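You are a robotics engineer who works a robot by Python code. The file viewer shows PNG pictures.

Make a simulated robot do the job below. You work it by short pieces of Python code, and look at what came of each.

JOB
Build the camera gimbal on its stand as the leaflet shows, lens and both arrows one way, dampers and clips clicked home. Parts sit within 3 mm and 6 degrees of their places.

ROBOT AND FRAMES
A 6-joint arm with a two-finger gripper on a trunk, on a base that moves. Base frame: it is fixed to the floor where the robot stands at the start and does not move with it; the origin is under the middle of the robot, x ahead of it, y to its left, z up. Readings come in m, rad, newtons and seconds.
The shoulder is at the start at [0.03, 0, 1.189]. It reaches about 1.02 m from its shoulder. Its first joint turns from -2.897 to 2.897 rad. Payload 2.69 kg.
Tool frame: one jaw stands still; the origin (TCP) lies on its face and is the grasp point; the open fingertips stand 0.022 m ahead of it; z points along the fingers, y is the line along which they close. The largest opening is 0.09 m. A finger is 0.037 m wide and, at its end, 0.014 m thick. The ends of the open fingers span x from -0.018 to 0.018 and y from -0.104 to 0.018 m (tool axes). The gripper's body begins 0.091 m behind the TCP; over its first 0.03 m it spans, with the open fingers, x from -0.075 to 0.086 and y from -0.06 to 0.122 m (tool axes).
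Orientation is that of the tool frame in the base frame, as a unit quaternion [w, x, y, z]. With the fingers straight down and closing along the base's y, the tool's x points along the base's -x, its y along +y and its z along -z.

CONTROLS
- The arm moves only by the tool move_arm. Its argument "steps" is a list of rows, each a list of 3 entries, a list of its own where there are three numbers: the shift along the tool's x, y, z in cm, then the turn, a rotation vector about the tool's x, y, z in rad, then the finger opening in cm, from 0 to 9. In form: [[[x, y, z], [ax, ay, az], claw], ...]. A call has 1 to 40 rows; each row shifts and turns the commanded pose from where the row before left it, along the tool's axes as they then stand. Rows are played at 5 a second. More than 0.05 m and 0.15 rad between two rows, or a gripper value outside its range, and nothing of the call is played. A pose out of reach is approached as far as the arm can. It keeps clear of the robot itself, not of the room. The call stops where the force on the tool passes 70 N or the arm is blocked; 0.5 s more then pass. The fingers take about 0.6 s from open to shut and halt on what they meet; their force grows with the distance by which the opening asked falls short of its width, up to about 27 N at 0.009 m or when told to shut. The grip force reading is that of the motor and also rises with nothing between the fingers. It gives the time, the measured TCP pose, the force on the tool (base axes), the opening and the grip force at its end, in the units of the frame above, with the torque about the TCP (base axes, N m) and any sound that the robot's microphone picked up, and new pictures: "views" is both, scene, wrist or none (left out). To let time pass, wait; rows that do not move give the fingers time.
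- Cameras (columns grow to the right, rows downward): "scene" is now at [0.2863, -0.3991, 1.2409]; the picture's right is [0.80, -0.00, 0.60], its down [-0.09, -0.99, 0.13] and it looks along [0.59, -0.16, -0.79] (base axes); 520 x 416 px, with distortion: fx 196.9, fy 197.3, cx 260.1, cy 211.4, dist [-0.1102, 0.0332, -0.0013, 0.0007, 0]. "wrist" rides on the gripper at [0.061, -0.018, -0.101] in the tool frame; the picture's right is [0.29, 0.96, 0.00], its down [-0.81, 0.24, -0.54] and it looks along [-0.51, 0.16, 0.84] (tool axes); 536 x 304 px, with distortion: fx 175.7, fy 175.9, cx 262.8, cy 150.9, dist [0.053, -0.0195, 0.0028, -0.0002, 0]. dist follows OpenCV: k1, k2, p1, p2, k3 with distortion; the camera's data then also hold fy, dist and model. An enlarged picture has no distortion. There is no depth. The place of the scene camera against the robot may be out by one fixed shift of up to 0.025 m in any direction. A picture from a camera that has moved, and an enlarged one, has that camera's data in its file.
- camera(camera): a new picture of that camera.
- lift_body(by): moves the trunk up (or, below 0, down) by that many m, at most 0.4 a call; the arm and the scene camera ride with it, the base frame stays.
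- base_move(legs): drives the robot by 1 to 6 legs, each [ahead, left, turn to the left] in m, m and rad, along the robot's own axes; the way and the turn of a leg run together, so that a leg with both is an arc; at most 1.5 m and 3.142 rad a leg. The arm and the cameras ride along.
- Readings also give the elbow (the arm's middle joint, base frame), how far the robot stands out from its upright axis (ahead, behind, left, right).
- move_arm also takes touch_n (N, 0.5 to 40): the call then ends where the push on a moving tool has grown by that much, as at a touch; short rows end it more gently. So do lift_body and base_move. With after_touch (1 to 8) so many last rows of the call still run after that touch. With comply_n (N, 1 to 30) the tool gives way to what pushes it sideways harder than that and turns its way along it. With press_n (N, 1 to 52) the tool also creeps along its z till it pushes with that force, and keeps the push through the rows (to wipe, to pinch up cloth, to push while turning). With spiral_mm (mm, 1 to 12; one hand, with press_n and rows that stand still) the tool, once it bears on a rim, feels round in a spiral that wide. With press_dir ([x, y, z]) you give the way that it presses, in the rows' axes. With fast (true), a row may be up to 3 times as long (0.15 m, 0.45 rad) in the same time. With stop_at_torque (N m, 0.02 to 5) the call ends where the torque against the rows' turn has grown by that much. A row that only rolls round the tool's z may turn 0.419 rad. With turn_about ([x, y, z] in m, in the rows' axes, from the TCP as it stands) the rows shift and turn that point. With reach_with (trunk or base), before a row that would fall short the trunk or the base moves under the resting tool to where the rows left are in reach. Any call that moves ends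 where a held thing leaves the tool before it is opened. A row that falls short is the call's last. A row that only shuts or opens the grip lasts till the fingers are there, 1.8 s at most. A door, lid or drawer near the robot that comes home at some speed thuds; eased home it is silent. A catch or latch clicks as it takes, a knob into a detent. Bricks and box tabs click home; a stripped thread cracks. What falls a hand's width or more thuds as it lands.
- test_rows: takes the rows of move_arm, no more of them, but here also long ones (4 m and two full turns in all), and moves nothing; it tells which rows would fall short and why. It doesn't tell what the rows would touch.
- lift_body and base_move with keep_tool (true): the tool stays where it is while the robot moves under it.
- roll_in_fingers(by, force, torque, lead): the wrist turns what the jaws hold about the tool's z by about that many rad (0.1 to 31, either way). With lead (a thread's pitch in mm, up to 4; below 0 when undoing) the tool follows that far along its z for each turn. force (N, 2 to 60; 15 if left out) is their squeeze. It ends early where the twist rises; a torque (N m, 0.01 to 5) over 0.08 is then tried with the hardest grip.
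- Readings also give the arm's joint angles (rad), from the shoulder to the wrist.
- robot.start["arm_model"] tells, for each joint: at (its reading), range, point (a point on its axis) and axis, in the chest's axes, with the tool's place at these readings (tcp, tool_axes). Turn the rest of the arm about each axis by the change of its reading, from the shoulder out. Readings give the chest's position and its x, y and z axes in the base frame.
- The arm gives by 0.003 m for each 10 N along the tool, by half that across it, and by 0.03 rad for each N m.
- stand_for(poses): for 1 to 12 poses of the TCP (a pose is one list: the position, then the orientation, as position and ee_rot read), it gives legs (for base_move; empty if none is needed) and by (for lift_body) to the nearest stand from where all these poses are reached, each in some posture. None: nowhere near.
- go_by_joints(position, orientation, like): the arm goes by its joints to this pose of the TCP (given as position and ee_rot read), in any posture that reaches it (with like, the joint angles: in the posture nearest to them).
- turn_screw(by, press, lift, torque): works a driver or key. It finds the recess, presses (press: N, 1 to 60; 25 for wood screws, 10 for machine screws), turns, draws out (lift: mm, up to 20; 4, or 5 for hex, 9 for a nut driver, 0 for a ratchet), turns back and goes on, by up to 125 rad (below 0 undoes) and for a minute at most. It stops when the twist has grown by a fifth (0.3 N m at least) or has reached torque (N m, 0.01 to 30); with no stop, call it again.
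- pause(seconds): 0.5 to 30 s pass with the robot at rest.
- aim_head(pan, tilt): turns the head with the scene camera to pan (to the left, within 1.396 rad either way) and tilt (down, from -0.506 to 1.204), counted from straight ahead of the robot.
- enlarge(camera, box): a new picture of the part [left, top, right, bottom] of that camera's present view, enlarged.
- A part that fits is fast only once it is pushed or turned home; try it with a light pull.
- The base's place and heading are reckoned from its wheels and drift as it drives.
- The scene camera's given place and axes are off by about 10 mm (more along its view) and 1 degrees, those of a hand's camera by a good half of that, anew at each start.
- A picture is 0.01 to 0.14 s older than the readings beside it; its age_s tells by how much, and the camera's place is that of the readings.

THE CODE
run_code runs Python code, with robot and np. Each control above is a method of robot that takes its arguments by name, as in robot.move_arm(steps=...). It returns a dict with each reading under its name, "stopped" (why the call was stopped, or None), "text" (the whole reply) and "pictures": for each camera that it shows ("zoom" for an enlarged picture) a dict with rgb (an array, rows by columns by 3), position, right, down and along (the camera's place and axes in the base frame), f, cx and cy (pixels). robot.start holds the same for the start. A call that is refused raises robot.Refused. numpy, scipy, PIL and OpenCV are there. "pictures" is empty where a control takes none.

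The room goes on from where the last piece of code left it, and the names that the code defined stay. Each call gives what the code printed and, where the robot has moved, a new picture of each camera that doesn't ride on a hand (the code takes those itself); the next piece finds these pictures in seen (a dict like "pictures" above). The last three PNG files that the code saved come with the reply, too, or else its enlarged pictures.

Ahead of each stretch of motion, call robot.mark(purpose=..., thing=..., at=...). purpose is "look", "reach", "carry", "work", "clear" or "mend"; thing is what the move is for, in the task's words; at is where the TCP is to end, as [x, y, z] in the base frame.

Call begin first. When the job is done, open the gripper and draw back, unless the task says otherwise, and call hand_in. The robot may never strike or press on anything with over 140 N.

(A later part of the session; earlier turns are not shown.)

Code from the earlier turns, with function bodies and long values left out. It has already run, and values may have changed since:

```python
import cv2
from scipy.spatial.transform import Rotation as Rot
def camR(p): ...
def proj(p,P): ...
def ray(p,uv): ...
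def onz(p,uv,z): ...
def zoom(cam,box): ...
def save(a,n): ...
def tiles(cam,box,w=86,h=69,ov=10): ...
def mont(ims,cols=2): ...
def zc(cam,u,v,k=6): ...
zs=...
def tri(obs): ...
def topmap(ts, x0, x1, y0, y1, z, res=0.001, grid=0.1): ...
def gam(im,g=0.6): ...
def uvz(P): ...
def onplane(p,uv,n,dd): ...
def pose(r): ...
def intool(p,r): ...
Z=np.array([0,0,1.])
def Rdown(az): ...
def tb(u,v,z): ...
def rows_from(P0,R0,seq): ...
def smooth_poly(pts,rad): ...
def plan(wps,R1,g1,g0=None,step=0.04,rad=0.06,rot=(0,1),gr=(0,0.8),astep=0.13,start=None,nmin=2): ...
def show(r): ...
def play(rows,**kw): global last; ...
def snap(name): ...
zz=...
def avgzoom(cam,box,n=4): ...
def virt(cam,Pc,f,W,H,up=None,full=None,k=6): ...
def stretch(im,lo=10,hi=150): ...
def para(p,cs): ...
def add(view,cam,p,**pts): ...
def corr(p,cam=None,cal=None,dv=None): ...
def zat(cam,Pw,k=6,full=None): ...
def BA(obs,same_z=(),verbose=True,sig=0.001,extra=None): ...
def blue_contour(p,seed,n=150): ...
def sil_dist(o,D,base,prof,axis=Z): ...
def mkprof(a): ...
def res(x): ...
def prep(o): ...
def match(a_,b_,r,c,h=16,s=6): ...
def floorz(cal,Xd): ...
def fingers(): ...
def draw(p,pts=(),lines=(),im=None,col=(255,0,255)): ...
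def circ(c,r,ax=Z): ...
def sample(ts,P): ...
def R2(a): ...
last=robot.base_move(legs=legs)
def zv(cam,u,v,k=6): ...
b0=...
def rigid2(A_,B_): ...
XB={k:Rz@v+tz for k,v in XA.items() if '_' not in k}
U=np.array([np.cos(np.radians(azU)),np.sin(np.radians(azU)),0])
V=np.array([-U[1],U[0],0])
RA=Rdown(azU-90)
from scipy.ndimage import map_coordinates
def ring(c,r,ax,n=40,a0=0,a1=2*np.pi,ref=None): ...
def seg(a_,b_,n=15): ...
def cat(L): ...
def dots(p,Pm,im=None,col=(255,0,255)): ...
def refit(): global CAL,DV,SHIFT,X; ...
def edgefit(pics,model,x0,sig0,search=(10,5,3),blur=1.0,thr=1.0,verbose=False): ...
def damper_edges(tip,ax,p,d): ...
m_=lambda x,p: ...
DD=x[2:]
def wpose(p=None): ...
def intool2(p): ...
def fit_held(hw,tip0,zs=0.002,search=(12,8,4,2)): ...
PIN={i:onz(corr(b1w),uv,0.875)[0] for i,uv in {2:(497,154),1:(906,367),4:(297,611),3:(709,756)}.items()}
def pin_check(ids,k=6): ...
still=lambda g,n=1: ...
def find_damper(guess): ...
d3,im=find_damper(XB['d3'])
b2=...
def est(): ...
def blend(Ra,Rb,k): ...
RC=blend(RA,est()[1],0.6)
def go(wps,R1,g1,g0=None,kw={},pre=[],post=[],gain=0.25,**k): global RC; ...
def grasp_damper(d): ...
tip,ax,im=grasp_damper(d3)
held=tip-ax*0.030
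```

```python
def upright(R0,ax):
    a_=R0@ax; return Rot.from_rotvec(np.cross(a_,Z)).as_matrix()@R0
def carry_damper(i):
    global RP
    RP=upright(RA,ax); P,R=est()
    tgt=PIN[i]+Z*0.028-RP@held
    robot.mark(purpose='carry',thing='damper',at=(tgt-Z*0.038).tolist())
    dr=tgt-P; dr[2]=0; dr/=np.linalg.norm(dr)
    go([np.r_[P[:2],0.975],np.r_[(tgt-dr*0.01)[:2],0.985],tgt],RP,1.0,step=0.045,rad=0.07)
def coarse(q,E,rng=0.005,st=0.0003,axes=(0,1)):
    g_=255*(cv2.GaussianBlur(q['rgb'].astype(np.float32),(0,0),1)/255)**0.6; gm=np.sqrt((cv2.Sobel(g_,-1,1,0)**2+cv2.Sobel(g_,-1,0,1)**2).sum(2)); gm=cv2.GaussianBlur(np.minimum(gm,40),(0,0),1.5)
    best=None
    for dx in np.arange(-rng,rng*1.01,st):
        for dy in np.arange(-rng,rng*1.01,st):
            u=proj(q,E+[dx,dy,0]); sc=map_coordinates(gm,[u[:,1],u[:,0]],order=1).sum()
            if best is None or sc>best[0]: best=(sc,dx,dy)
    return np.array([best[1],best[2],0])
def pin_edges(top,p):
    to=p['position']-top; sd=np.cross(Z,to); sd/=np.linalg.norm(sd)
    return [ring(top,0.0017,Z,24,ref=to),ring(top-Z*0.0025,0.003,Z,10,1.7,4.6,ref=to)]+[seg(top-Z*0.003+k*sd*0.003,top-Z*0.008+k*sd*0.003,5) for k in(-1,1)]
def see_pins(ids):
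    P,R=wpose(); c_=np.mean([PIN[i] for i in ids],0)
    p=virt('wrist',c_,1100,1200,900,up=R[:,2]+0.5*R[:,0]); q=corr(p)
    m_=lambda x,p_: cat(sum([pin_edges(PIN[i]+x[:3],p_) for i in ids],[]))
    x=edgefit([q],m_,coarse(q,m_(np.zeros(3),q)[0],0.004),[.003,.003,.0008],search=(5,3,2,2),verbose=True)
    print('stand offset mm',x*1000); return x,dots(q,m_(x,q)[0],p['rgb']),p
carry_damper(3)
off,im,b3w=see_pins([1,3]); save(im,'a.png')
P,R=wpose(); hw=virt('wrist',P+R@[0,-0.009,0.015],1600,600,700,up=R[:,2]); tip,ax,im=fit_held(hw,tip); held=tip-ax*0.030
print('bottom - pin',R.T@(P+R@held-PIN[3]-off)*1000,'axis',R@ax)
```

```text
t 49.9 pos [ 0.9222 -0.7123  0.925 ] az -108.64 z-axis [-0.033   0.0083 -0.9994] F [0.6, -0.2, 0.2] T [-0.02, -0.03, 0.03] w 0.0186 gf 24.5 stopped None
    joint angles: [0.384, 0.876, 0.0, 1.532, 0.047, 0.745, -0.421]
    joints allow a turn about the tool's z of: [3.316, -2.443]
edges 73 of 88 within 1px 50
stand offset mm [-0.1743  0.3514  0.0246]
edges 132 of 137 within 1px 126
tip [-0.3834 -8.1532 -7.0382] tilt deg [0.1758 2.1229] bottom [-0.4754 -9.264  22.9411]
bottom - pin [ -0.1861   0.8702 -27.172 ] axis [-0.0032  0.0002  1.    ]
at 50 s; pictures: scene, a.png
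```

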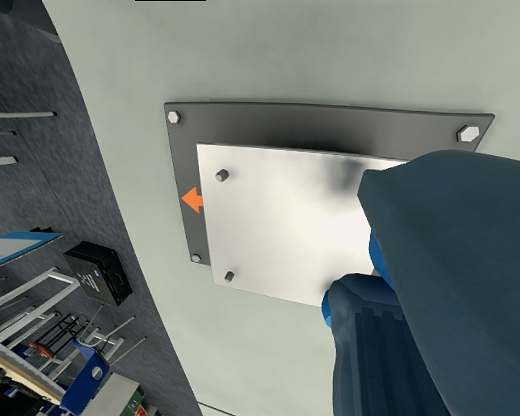

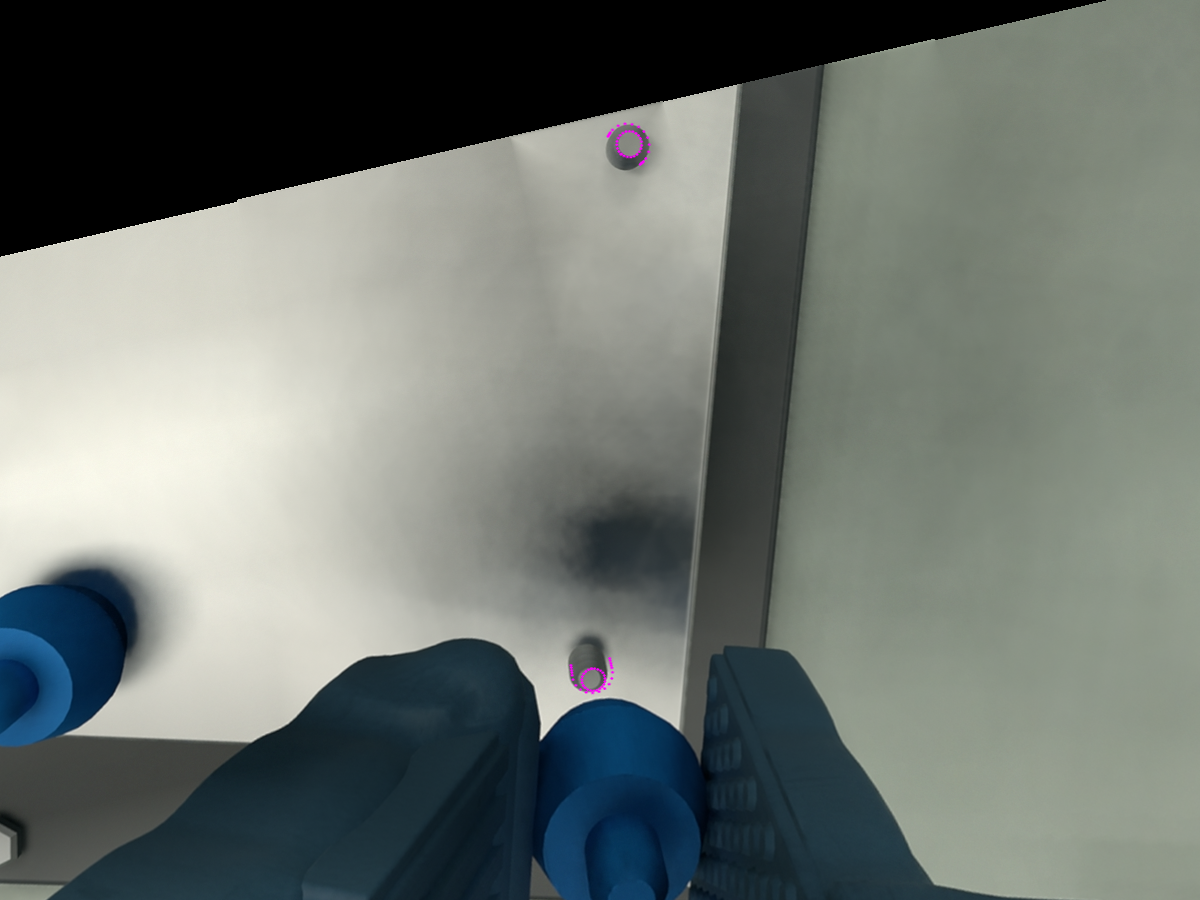

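```python
def pin_edges(top,p):
    to=p['position']-top; sd=np.cross(Z,to); sd/=np.linalg.norm(sd)
    return [ring(top,0.00165,Z,24,ref=to),ring(top-Z*0.0025,0.0029,Z,10,1.7,4.6,ref=to)]+[seg(top-Z*0.003+k*sd*0.0029,top-Z*0.008+k*sd*0.0029,5) for k in(-1,1)]
def one_pin(i,off):
    P,R=wpose(); p=virt('wrist',PIN[i],2000,400,400,up=R[:,2]); q=corr(p)
    m_=lambda x,p_: cat(pin_edges(PIN[i]+x[:3],p_))
    x=edgefit([q],m_,off+coarse(q,m_(off,q)[0],0.003,0.0002),[.003,.003,1e-5],search=(5,3,2,2),verbose=True)
    print('pin offset mm',x*1000); return PIN[i]+x,dots(q,m_(x,q)[0],p['rgb'])
def wrows(dws,g):
    return [[(100*RC.T@np.array(d_)).round(4).tolist(),[0,0,0],g] for d_ in dws]
def seat_damper(pin):
    P,R=wpose(); er=P+R@held-pin; print('error mm',er*1000); z0=est()[0][2]
    assert np.hypot(*er[:2])<0.004
    n=int(np.ceil((er[2]-0.002)/0.005))
    rows=wrows([-(er-Z*0.002)/n]*n+[-Z*0.0018]*6,1.0)
    play(rows,touch_n=5)
    dep=z0-est()[0][2]-er[2]; print('depth mm',dep*1000)
    if dep<0.003: return False
    robot.mark(purpose='work',thing='damper',at=(est()[0]-Z*0.004).tolist())
    play(still(1.0,5),press_n=15)
    dep=z0-est()[0][2]-er[2]; print('depth mm',dep*1000)
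    return True
def pull(g,n=3.2):
    up=(last['force'][2]+n)*0.00038
    zb=last['position'][2]
    play(wrows([Z*up/3]*3,g)+still(g,2)); print('rose mm',(last['position'][2]-zb)*1000)
pin,im=one_pin(3,off); save(im,'a.png')
if seat_damper(pin): pull(1.0)
```

```text
edges 44 of 44 within 1px 44
pin offset mm [0.3634 0.0039 0.0244]
error mm [-0.408   0.5643 27.1856]
t 53.0 pos [ 0.9223 -0.7114  0.8922] az -108.64 z-axis [-0.0354  0.0115 -0.9993] F [-0.9, 2.8, 0.8] T [0.06, 0.07, 0.02] w 0.0186 gf 25.2 stopped stopped in row 12: the force on the tool changed by as much as was asked; the commanded pose now lies on the row's line, as far along as the tool got
    joint angles: [0.386, 0.932, 0.0, 1.524, 0.054, 0.698, -0.431]
    joints allow a turn about the tool's z of: [3.316, -2.443]
    stopped in row 12: the force on the tool changed by as much as was asked; the commanded pose now lies on the row's line, as far along as the tool got
depth mm 5.529501123437641
t 54.2 pos [ 0.9216 -0.7106  0.888 ] az -108.65 z-axis [-0.031   0.0122 -0.9994] F [-2.7, 2.8, 14.0] T [-0.03, 0.02, 0.06] w 0.018 gf 24.8 stopped None
    mean force: [-2.36, 3.19, 8.39]
    joint angles: [0.386, 0.944, 0.0, 1.517, 0.054, 0.691, -0.431]
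    joints allow a turn about the tool's z of: [3.316, -2.443]
    heard: snap
depth mm 9.128693609440797
t 55.3 pos [ 0.9216 -0.7106  0.888 ] az -108.64 z-axis [-0.0326  0.0111 -0.9994] F [-1.9, 6.8, -1.0] T [0.05, 0.0, 0.06] w 0.018 gf 24.7 stopped None
    mean force: [-1.96, 5.64, 0.16]
    joint angles: [0.386, 0.939, 0.0, 1.524, 0.052, 0.689, -0.431]
    joints allow a turn about the tool's z of: [3.316, -2.443]
rose mm 0.0
at 55 s; pictures: scene, a.png
```

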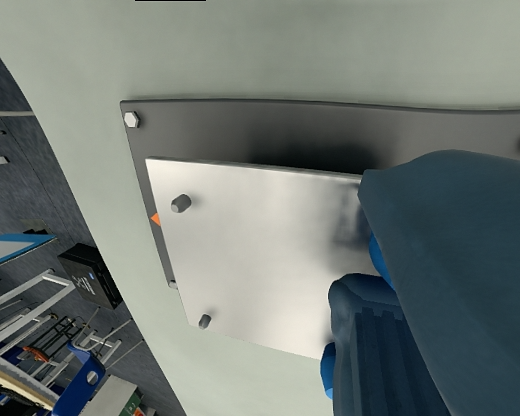

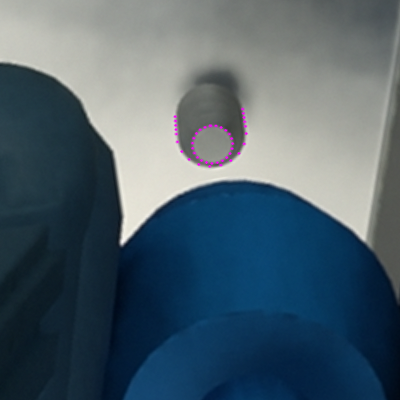

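```python
def pull_more(g,n=3.5):
    F=np.array(last['mean force']); zb=last['position'][2]
    play(wrows([np.r_[F[:2]*0.00015,(F[2]+n)*0.0004]],g)+still(g,2)); print('rose mm',(last['position'][2]-zb)*1000)
def leave_to_damper(d):
    P,R=est()
    g=d-RA@[0,-0.0125,0]; g[2]=0.892
    robot.mark(purpose='clear',thing='damper',at=(P+Z*0.04).tolist())
    play([[[0,0,0.1],[0,0,0],2.8],[[0,0.12,0],[0,0,0],3.2],[[0,0.08,-0.5],[0,0,0],3.2],[[0,0,-1.5],[0,0,0],3.2],[[0,0,-2],[0,0,0],3.2]])
    robot.mark(purpose='reach',thing='damper',at=[g[0],g[1],0.845])
    P,R=est(); dr=g-P; dr[2]=0; dr/=np.linalg.norm(dr)
    go([np.r_[(P+dr*0.03)[:2],0.985],np.r_[(g-dr*0.02)[:2],0.985],g],RA,3.2,step=0.045,rad=0.08)
pull_more(1.0)
X_,er=tri([(corr(b0[2]),(298,186)),(corr(b2[3]),(60,410))]); 
print('yoke top, rough',tri([(corr(zs[1],'scene'),(317,212)),(corr(zz[4],'scene'),(142,283))]))
if last['mean force'][2]<-2.3:
    leave_to_damper(XB['d2'])
    w=snap('b4'); save(cv2.resize(gam(w,0.8),None,fx=2,fy=2,interpolation=cv2.INTER_CUBIC),'a.png')
    d2,im=find_damper(XB['d2']); save(im,'b.png')
```

```text
t 56.0 pos [ 0.9216 -0.7106  0.8881] az -108.55 z-axis [-0.0354  0.0115 -0.9993] F [0.4, 4.0, -2.5] T [0.0, 0.05, 0.05] w 0.0184 gf 24.5 stopped None
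    mean force: [0.67, 4.08, -3.04]
    joint angles: [0.384, 0.939, 0.0, 1.524, 0.054, 0.691, -0.429]
    joints allow a turn about the tool's z of: [3.316, -2.443]
rose mm 0.09999999999998899
yoke top, rough (array([ 0.7168, -0.7992,  0.8975]), [np.float64(1.0), np.float64(1.0)])
t 57.5 pos [ 0.9196 -0.7119  0.9296] az -109.22 z-axis [-0.0353  0.0117 -0.9993] F [-0.5, -0.6, 0.2] T [0.02, -0.03, -0.03] w 0.0324 gf 0.1 stopped None
    joint angles: [0.386, 0.869, 0.0, 1.534, 0.051, 0.75, -0.417]
    joints allow a turn about the tool's z of: [3.316, -2.443]
t 61.6 pos [ 0.4801 -0.6896  0.8917] az -108.80 z-axis [ 0.0005  0.0028 -1.    ] F [0.0, -0.2, -0.2] T [0.0, 0.01, 0.0] w 0.0324 gf 0.1 stopped None
    joint angles: [-0.419, 0.749, 0.0, 1.981, -0.002, 0.408, 0.421]
    joints allow a turn about the tool's z of: [2.618, -3.316]
edges 137 of 137 within 1px 135
damper [ 0.4915 -0.6881  0.8503] in tool [-5.2668 -9.7399 42.0106]
at 62 s; pictures: scene, a.png, b.png
```

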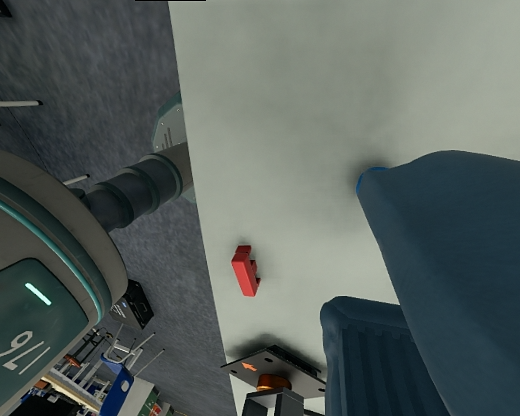

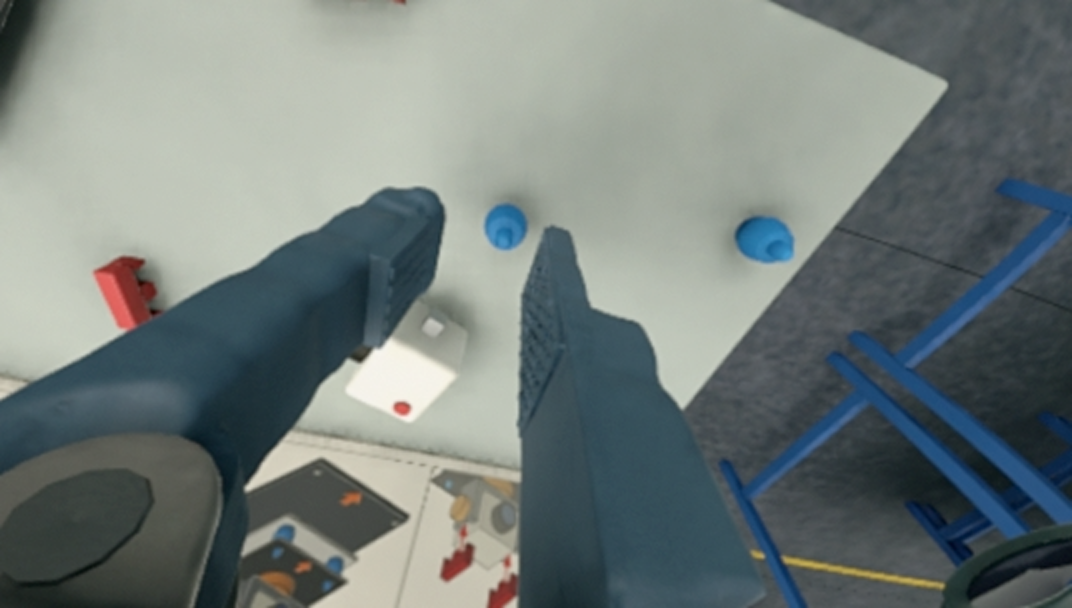

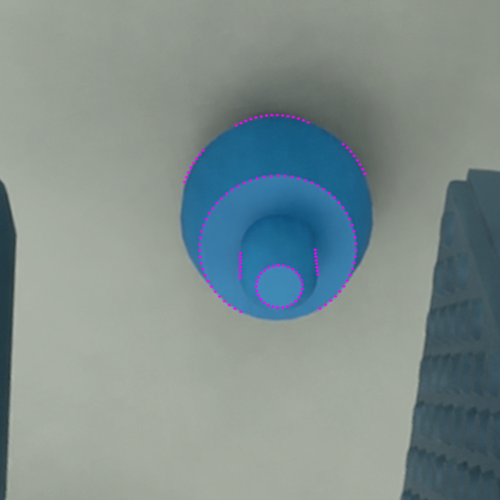

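```python
b4=[zv('wrist',203,180,4),zv('wrist',64,146),zv('scene',246,270),zv('scene',270,380,4),zv('wrist',240,265,4),zv('wrist',473,45)]
save(mont(b4,3),'b.png')
d1,im=find_damper(XB['d1'])
tip,ax,im0=grasp_damper(d2); held=tip-ax*0.030
assert 0.016<last['gripper_width']<0.021
carry_damper(2)
pin,im=one_pin(2,np.zeros(3))
P,R=wpose(); hw=virt('wrist',P+R@[0,-0.009,0.015],1600,600,700,up=R[:,2]); tip,ax,im1=fit_held(hw,tip); held=tip-ax*0.030
print('bottom - pin',(P+R@held-pin)*1000,'axis',R@ax)
save(mont([im0,im1,im],3),'a.png')
w=snap('b5'); save(cv2.resize(gam(w,0.8),None,fx=2,fy=2,interpolation=cv2.INTER_CUBIC),'c.png')
```

```text
edges 137 of 137 within 1px 128
damper [ 0.3666 -0.6778  0.8519] in tool [ 25.3419 111.7929  40.4056]
t 63.1 pos [ 0.4798 -0.6832  0.8459] az -108.80 z-axis [ 0.0005  0.0028 -1.    ] F [-0.6, -0.7, 0.8] T [-0.03, -0.04, 0.0] w 0.0324 gf 0.0 stopped None
    joint angles: [-0.417, 0.857, 0.0, 1.934, -0.003, 0.346, 0.417]
    joints allow a turn about the tool's z of: [2.618, -3.316]
edges 134 of 137 within 1px 127
damper [ 0.491  -0.6885  0.8502] in tool [  1.7705 -11.0881  -5.4388]
corr cm [ 0.     -0.0788  0.0761]
t 64.9 pos [ 0.4824 -0.683   0.8444] az -108.80 z-axis [ 0.0007 -0.0044 -1.    ] F [1.2, 0.3, 0.4] T [-0.02, 0.0, -0.02] w 0.0179 gf 24.8 stopped None
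    mean force: [-0.31, 0.04, 0.86]
    joint angles: [-0.414, 0.86, 0.0, 1.932, -0.009, 0.351, 0.421]
    joints allow a turn about the tool's z of: [2.618, -3.316]
edges 132 of 137 within 1px 129
tip [ 1.6582 -8.3565 -6.8012] tilt deg [0.1156 1.46  ] bottom [ 1.5977 -9.1207 23.189 ]
t 69.4 pos [ 0.9702 -0.8068  0.9257] az -108.64 z-axis [-0.0251  0.0041 -0.9997] F [-0.7, -1.1, -0.2] T [0.02, 0.02, -0.02] w 0.0179 gf 24.9 stopped None
    joint angles: [0.546, 0.817, 0.0, 1.665, 0.031, 0.672, -0.576]
    joints allow a turn about the tool's z of: [3.491, -2.443]
edges 44 of 44 within 1px 44
pin offset mm [ 0.8361  0.2093 -0.0002]
edges 132 of 137 within 1px 124
tip [ 1.5447 -8.314  -6.6387] tilt deg [0.2219 1.5088] bottom [ 1.4285 -9.1038 23.3506]
bottom - pin [-0.2811  0.2957 27.3007] axis [-0.0029 -0.0009  1.    ]
at 69 s; pictures: scene, b.png, a.png, c.png
```

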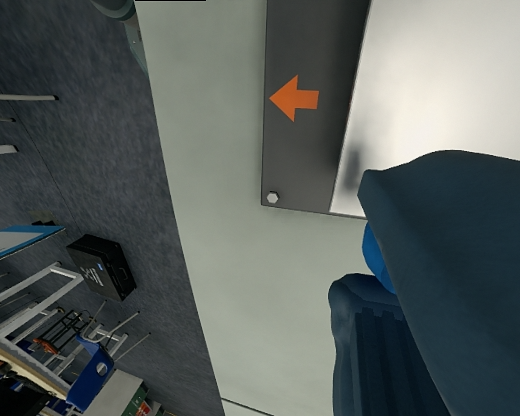

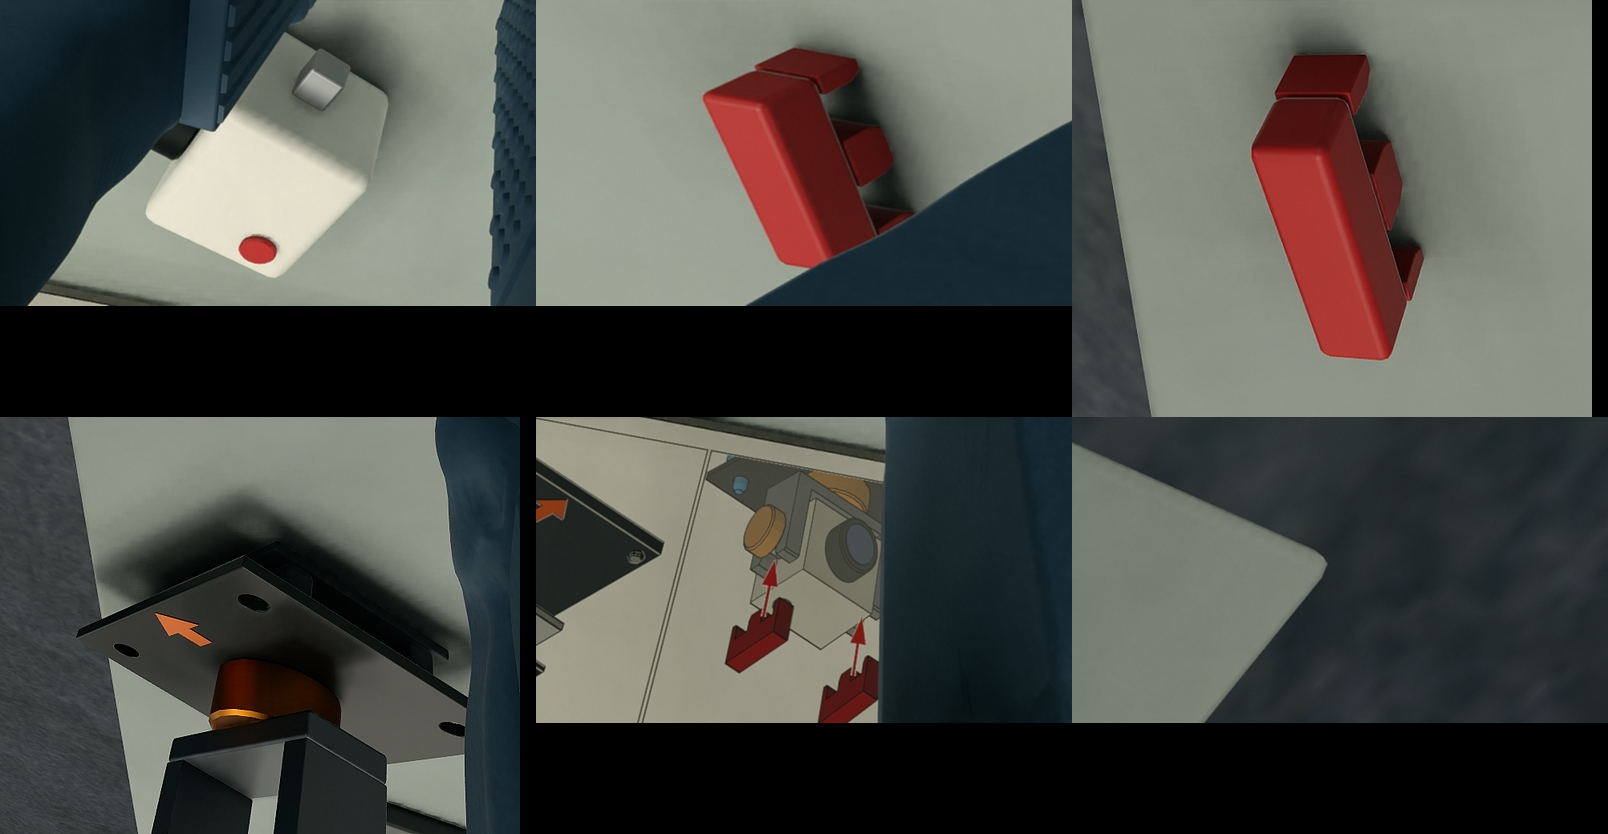

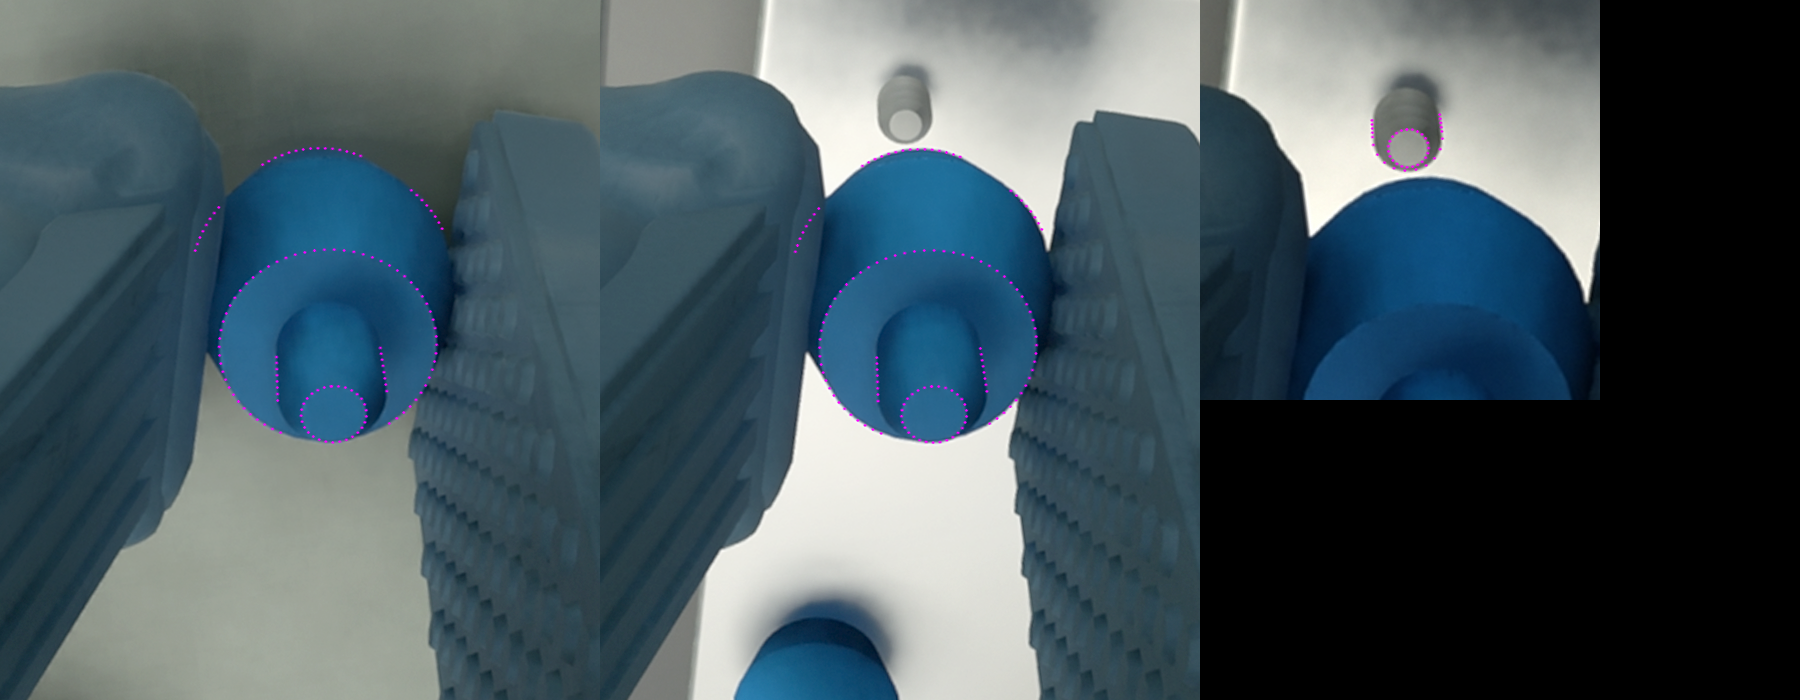

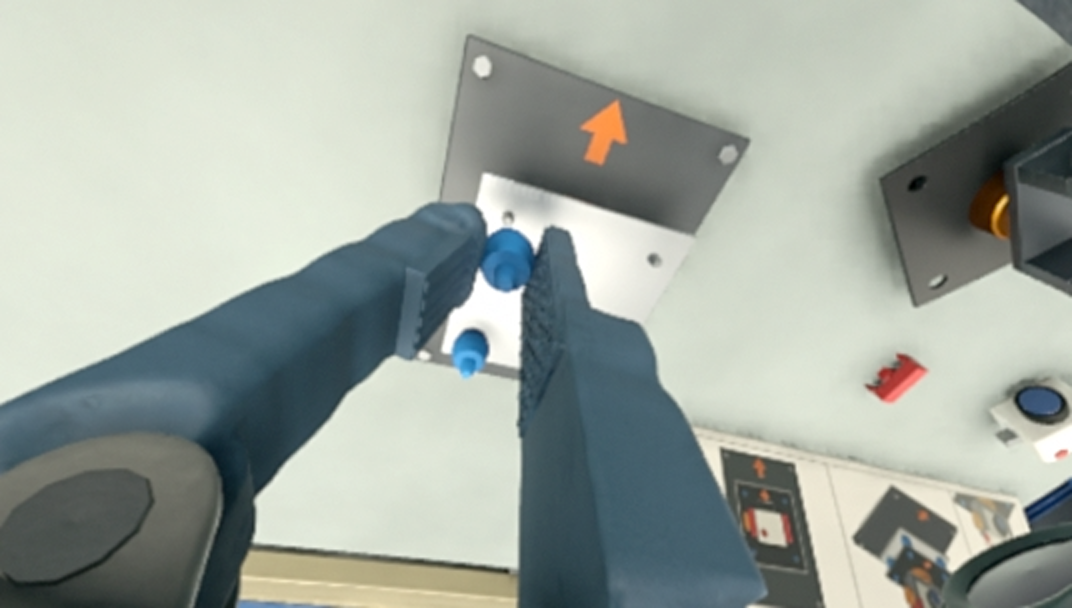

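```python
b5=[zv('wrist',505,208),zv('wrist',448,190),zv('wrist',485,110,3),zv('wrist',382,260)]
save(mont(b5,2),'b.png')
def pull(g,n=3.5,k=0.00048):
    F=np.array(last['force']); zb=last['position'][2]
    d_=np.r_[np.array(last['mean force'][:2])*0.00015,(F[2]+n)*k]
    play(wrows([d_/3]*3,g)+still(g,2)); print('rose mm',(last['position'][2]-zb)*1000)
if seat_damper(pin+V*0.0004): pull(1.0)
```

```text
error mm [-0.4107 -0.0828 27.3007]
t 72.2 pos [ 0.9693 -0.8058  0.8898] az -108.64 z-axis [-0.0247  0.0069 -0.9997] F [0.8, 2.0, 0.6] T [0.01, -0.05, 0.01] w 0.0179 gf 25.1 stopped None
    joint angles: [0.548, 0.881, 0.0, 1.655, 0.037, 0.616, -0.581]
    joints allow a turn about the tool's z of: [3.491, -2.443]
depth mm 8.485933639310161
t 73.4 pos [ 0.97   -0.8056  0.8889] az -108.64 z-axis [-0.0247  0.0069 -0.9997] F [-1.8, 0.8, 14.8] T [-0.07, 0.03, -0.06] w 0.0179 gf 24.9 stopped None
    mean force: [-1.1, 0.72, 11.47]
    joint angles: [0.548, 0.888, 0.0, 1.648, 0.035, 0.618, -0.578]
    joints allow a turn about the tool's z of: [3.491, -2.443]
    heard: snap
depth mm 9.049151523262466
t 74.5 pos [ 0.97   -0.8056  0.889 ] az -108.64 z-axis [-0.0263  0.0057 -0.9996] F [1.5, 3.7, -3.3] T [0.06, 0.02, 0.05] w 0.0179 gf 24.7 stopped None
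    mean force: [1.69, 3.38, -3.2]
    joint angles: [0.548, 0.881, 0.0, 1.656, 0.037, 0.614, -0.583]
    joints allow a turn about the tool's z of: [3.491, -2.443]
rose mm 0.09999999999998899
at 75 s; pictures: scene, b.png
```

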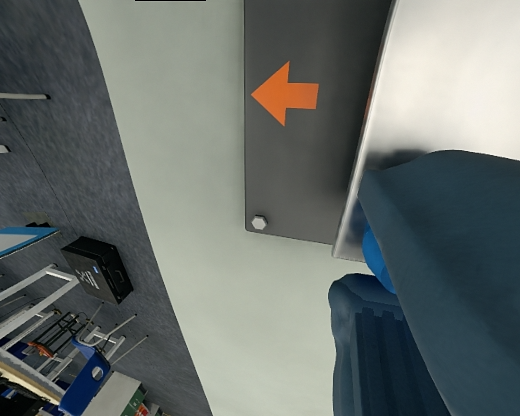

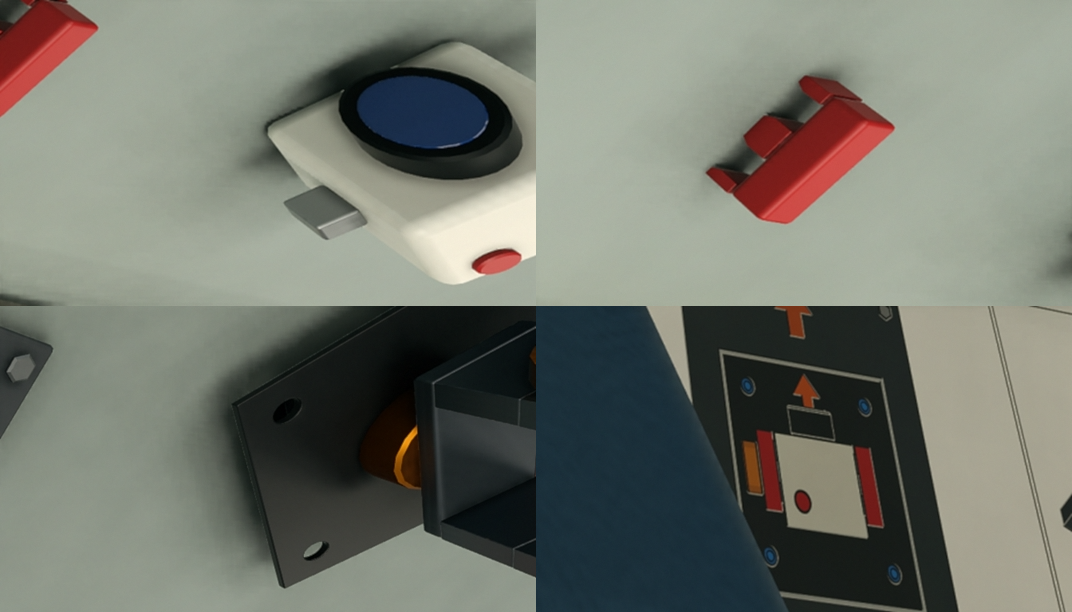

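```python
leave_to_damper(d1)
w=snap('b6')
d1,im=find_damper(d1)
Sb6=robot.camera(camera='scene')['pictures']['scene']
P,R=wpose(); t=R.T@(d1-P); assert abs(t[0])<0.008 and abs(t[1]+0.0125)<0.005
tip,ax,im0=grasp_damper(d1); held=tip-ax*0.030
assert 0.016<last['gripper_width']<0.021
carry_damper(1)
pin,im=one_pin(1,np.zeros(3))
P,R=wpose(); hw=virt('wrist',P+R@[0,-0.009,0.015],1600,600,700,up=R[:,2]); tip,ax,im1=fit_held(hw,tip); held=tip-ax*0.030
print('bottom - pin',(P+R@held-pin)*1000,'axis',R@ax)
save(mont([im0,im1,im],3),'a.png')
w=snap('b7'); save(cv2.resize(gam(w,0.8),None,fx=2,fy=2,interpolation=cv2.INTER_CUBIC),'c.png')
```

```text
t 77.0 pos [ 0.9678 -0.8048  0.93  ] az -108.81 z-axis [-0.0249  0.0142 -0.9996] F [0.9, -0.6, -0.5] T [0.0, -0.01, -0.02] w 0.0318 gf 0.1 stopped None
    joint angles: [0.548, 0.805, 0.0, 1.672, 0.045, 0.674, -0.588]
    joints allow a turn about the tool's z of: [3.491, -2.443]
t 81.9 pos [ 0.3559 -0.675   0.891 ] az -108.80 z-axis [-0.0021 -0.004  -1.    ] F [0.2, -0.6, -0.1] T [0.03, 0.01, 0.03] w 0.0318 gf 0.1 stopped None
    joint angles: [-0.648, 0.803, 0.0, 1.841, 0.005, 0.496, 0.642]
    joints allow a turn about the tool's z of: [2.269, -3.665]
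edges 136 of 137 within 1px 135
damper [ 0.3673 -0.6781  0.8496] in tool [ -0.8451 -12.0494  41.197 ]
t 83.6 pos [ 0.3568 -0.6743  0.8459] az -108.80 z-axis [ 0.0007 -0.0044 -1.    ] F [0.4, 0.0, 0.3] T [0.05, 0.0, 0.02] w 0.0318 gf 0.0 stopped None
    joint angles: [-0.648, 0.897, 0.0, 1.817, 0.005, 0.426, 0.642]
    joints allow a turn about the tool's z of: [2.269, -3.665]
edges 136 of 137 within 1px 133
damper [ 0.3681 -0.6768  0.8518] in tool [ -0.3329 -12.1868  -5.1918]
corr cm [ 0.     -0.1887  0.1008]
t 84.9 pos [ 0.356  -0.675   0.8446] az -108.80 z-axis [ 0.0023 -0.0033 -1.    ] F [-0.7, -1.2, 0.3] T [-0.04, 0.01, 0.02] w 0.018 gf 24.6 stopped None
    mean force: [-0.08, -0.28, 0.43]
    joint angles: [-0.646, 0.901, 0.0, 1.817, -0.003, 0.424, 0.648]
    joints allow a turn about the tool's z of: [2.269, -3.665]
edges 133 of 137 within 1px 127
tip [-0.5857 -8.2831 -6.8559] tilt deg [0.0572 1.6667] bottom [-0.6157 -9.1554 23.1314]
t 89.7 pos [ 0.8987 -0.7816  0.925 ] az -108.80 z-axis [-0.0274  0.0074 -0.9996] F [-0.7, 0.5, 0.6] T [0.0, -0.01, 0.02] w 0.018 gf 24.8 stopped None
    joint angles: [0.435, 0.759, 0.0, 1.798, 0.044, 0.595, -0.473]
    joints allow a turn about the tool's z of: [3.491, -2.443]
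edges 44 of 44 within 1px 44
pin offset mm [-0.2904  0.3844 -0.0002]
edges 134 of 137 within 1px 129
tip [-0.6916 -8.2663 -6.7901] tilt deg [0.055  1.6884] bottom [-0.7204 -9.15   23.1969]
bottom - pin [ 2.1223  0.4152 27.3473] axis [-0.0024  0.0025  1.    ]
at 90 s; pictures: scene, a.png, c.png
```

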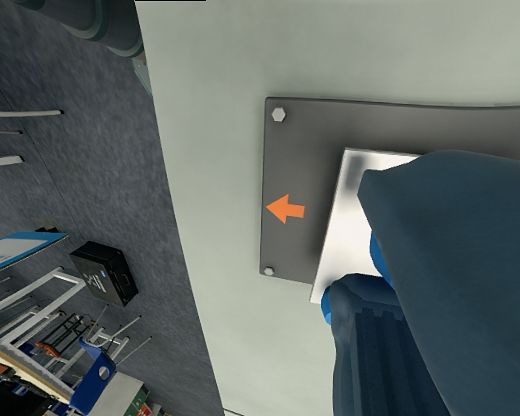

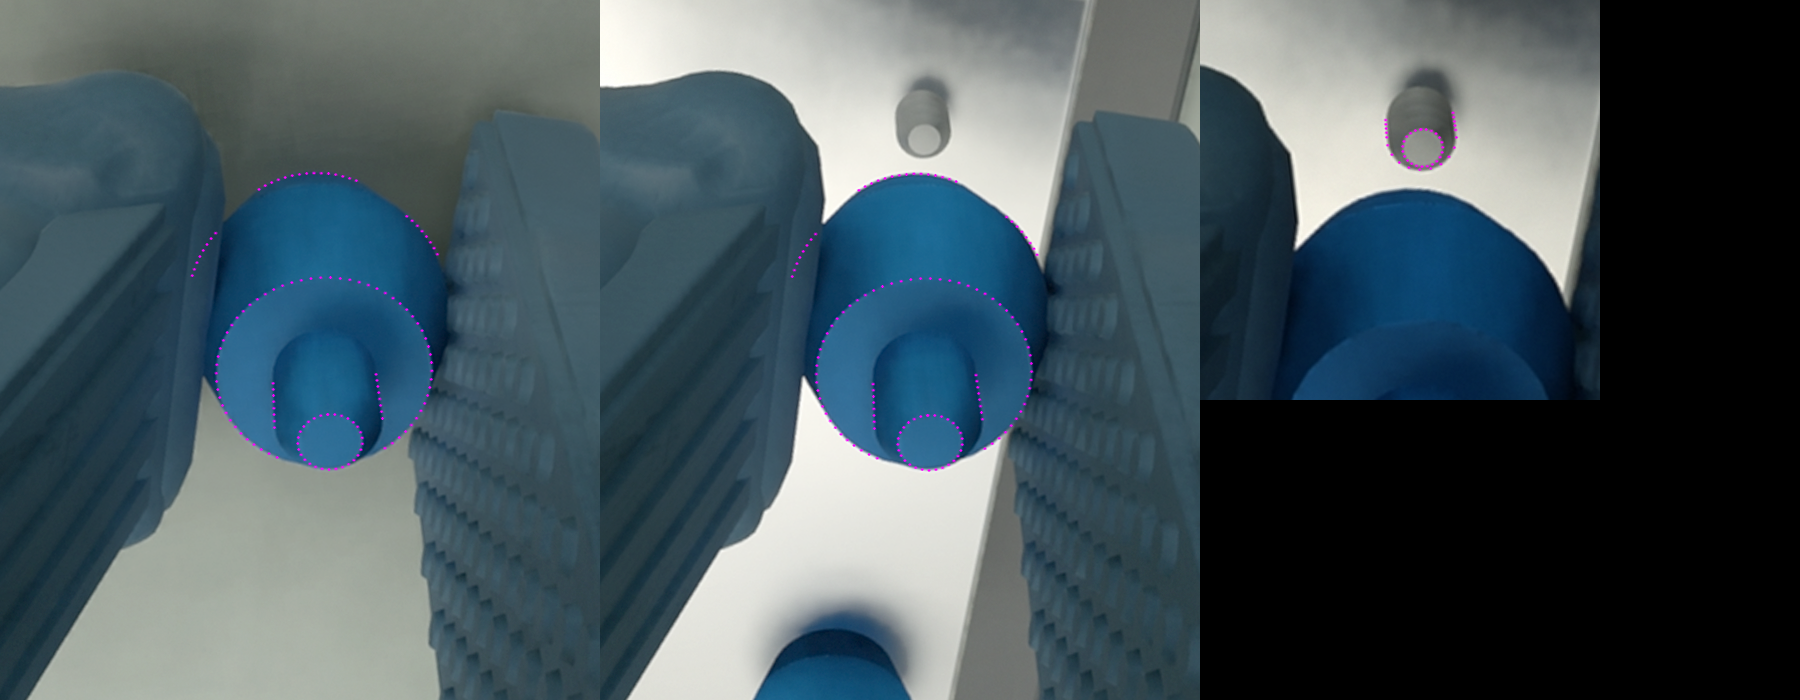

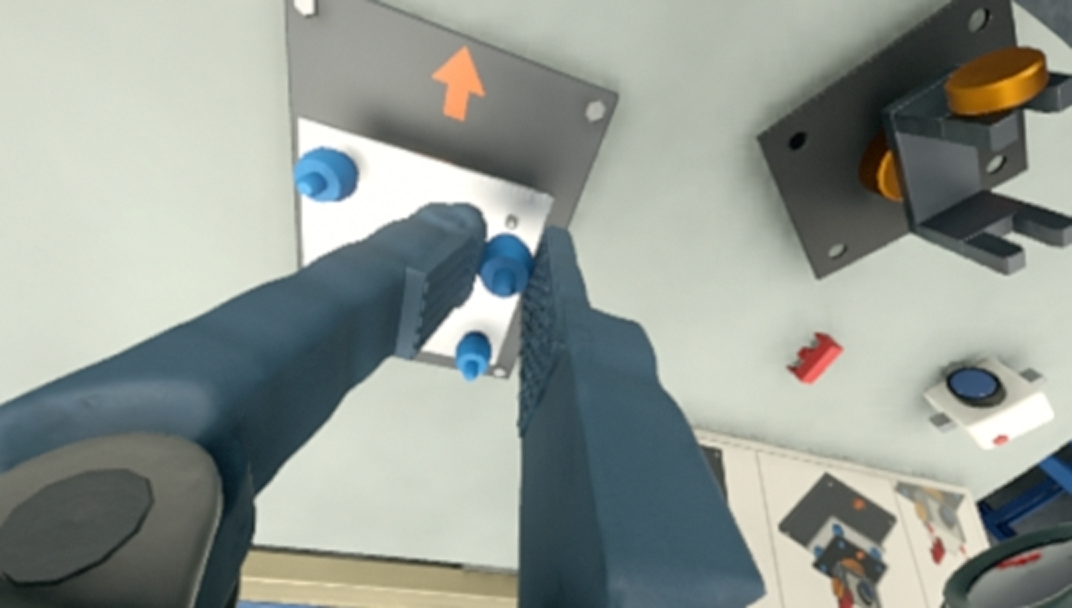

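```python
YC=(XB['h2']+XB['h3'])/2
y7=virt('wrist',YC+Z*0.035,1700,1000,900,up=Z)
c7=virt('wrist',XB['btn']-Z*0.02+U*0.03,2400,700,600,up=Z)
save(gam(y7,0.6),'a.png'); save(c7,'b.png')
if seat_damper(pin+V*0.0006): pull(1.0)
```

```text
error mm [ 1.928  -0.1524 27.3473]
t 92.4 pos [ 0.8978 -0.7825  0.8893] az -108.80 z-axis [-0.0274  0.0074 -0.9996] F [0.3, 0.0, 0.6] T [-0.01, 0.03, -0.03] w 0.018 gf 24.1 stopped None
    joint angles: [0.431, 0.826, 0.0, 1.792, 0.047, 0.534, -0.476]
    joints allow a turn about the tool's z of: [3.491, -2.443]
depth mm 8.596495693098948
t 93.6 pos [ 0.8974 -0.7827  0.8879] az -108.65 z-axis [-0.0242  0.0097 -0.9997] F [-1.0, 0.7, 16.1] T [-0.02, 0.0, 0.01] w 0.018 gf 24.5 stopped None
    mean force: [-0.45, -0.18, 13.14]
    joint angles: [0.431, 0.831, 0.0, 1.789, 0.049, 0.531, -0.476]
    joints allow a turn about the tool's z of: [3.491, -2.443]
    heard: snap
depth mm 9.741087430819139
t 95.1 pos [ 0.8975 -0.7822  0.8913] az -108.71 z-axis [-0.027   0.0102 -0.9996] F [-0.2, 0.7, 0.4] T [0.02, -0.01, 0.01] w 0.018 gf 24.6 stopped None
    mean force: [0.22, 0.54, -1.68]
    joint angles: [0.433, 0.82, 0.0, 1.794, 0.049, 0.536, -0.478]
    joints allow a turn about the tool's z of: [3.491, -2.443]
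    heard: pop
rose mm 3.3999999999999586
at 95 s; pictures: scene, a.png, b.png
```

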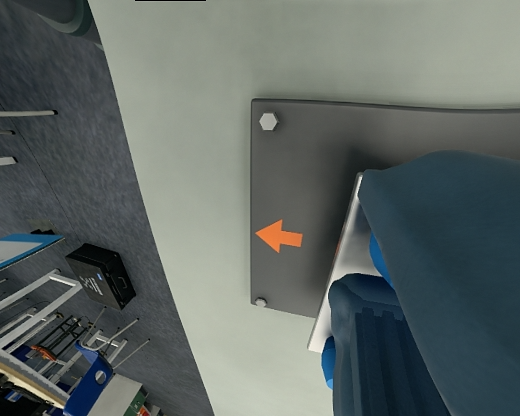

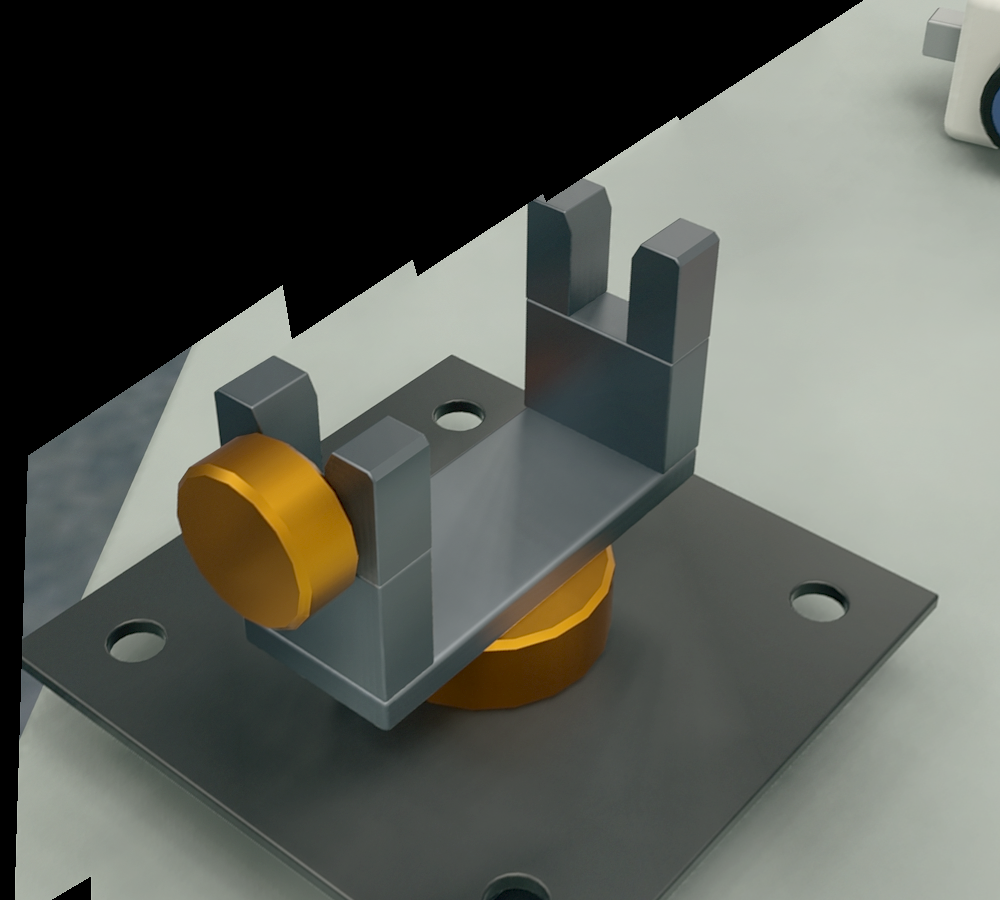

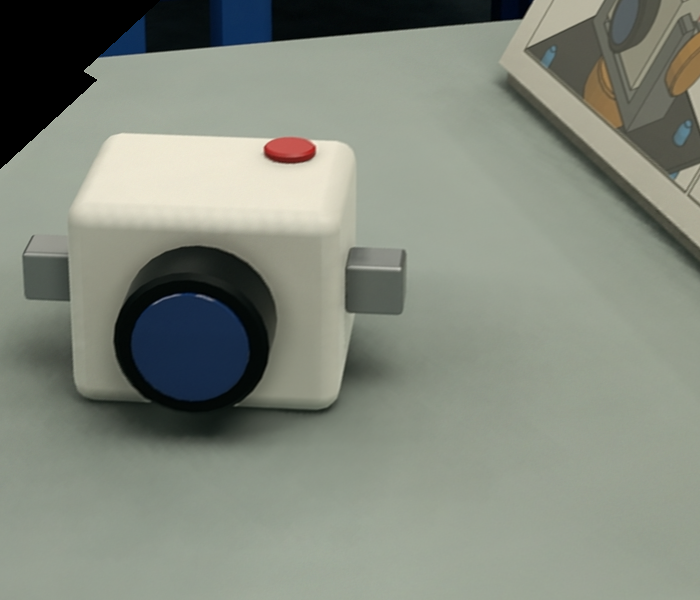

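```python
robot.mark(purpose='mend',thing='damper',at=[0.8974,-0.7827,0.8879])
play(wrows([Z*0.004,Z*0.006,Z*0.004],1.0))
P,R=wpose(); hw=virt('wrist',P+R@[0,-0.009,0.015],1600,600,700,up=R[:,2]); tip,ax,im1=fit_held(hw,tip); held=tip-ax*0.030
print('bottom - pin',(P+R@held-pin)*1000,'axis',R@ax); save(im1,'a.png')
dz=last['position'][2]-0.8893
play(wrows([-Z*dz/8]*8,1.0),touch_n=5)
if last['position'][2]<0.8945:
    robot.mark(purpose='work',thing='damper',at=[0.8974,-0.7827,0.8879])
    play(still(1.0,5),press_n=15)
```

```text
t 95.9 pos [ 0.8969 -0.783   0.9058] az -108.71 z-axis [-0.0274  0.0074 -0.9996] F [-0.5, 0.2, 0.1] T [0.01, 0.04, -0.03] w 0.018 gf 24.3 stopped None
    joint angles: [0.431, 0.794, 0.0, 1.799, 0.045, 0.559, -0.473]
    joints allow a turn about the tool's z of: [3.491, -2.443]
edges 136 of 137 within 1px 130
tip [-0.6438 -8.269  -6.7089] tilt deg [0.1243 1.6782] bottom [-0.7089 -9.1474 23.2782]
bottom - pin [-1.295   1.0167  7.2702] axis [-0.0025 -0.0004  1.    ]
t 97.9 pos [ 0.8959 -0.7829  0.8894] az -108.64 z-axis [-0.0275  0.0074 -0.9996] F [0.5, -0.5, 2.1] T [-0.01, -0.01, 0.02] w 0.018 gf 24.6 stopped None
    joint angles: [0.431, 0.826, 0.0, 1.792, 0.047, 0.534, -0.476]
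    joints allow a turn about the tool's z of: [3.491, -2.443]
t 99.1 pos [ 0.8975 -0.7814  0.8887] az -108.71 z-axis [-0.023   0.0081 -0.9997] F [-0.7, -0.8, 14.9] T [-0.01, 0.01, -0.05] w 0.018 gf 24.4 stopped None
    mean force: [-0.43, -0.76, 12.36]
    joint angles: [0.431, 0.831, 0.0, 1.787, 0.045, 0.532, -0.471]
    joints allow a turn about the tool's z of: [3.491, -2.443]
    heard: snap
at 99 s; pictures: scene, a.png
```

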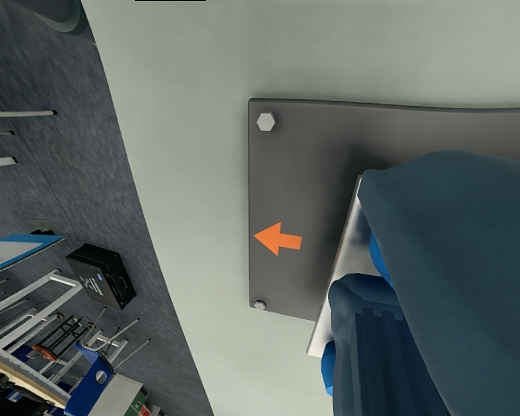

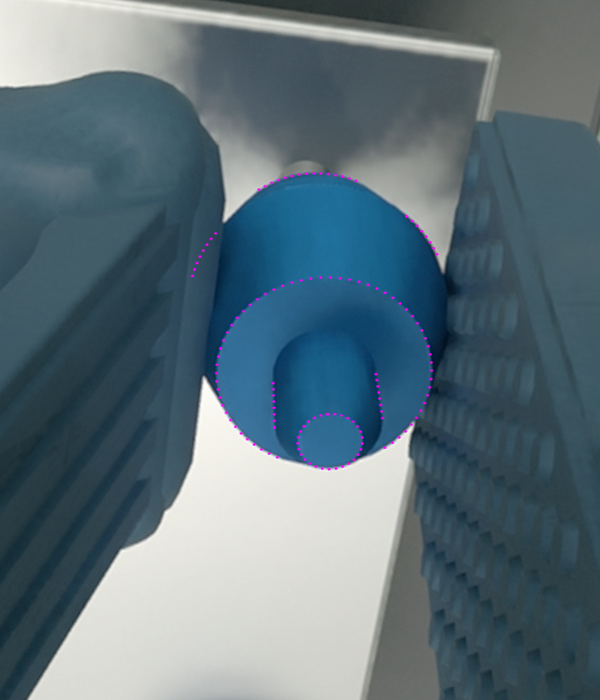

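```python
zb=last['position'][2]
play(wrows([Z*0.003,Z*0.0025,Z*0.0011],1.0)+still(1.0,3)); print('rose',(last['position'][2]-zb)*1000)
```

```text
t 100.4 pos [ 0.8975 -0.7814  0.8887] az -108.71 z-axis [-0.0258  0.0085 -0.9996] F [1.3, 4.0, -1.4] T [0.06, 0.06, 0.02] w 0.018 gf 24.6 stopped None
    mean force: [1.11, 2.87, -1.38]
    joint angles: [0.433, 0.826, 0.0, 1.794, 0.052, 0.531, -0.482]
    joints allow a turn about the tool's z of: [3.491, -2.443]
rose 0.0
at 100 s; pictures: scene
```

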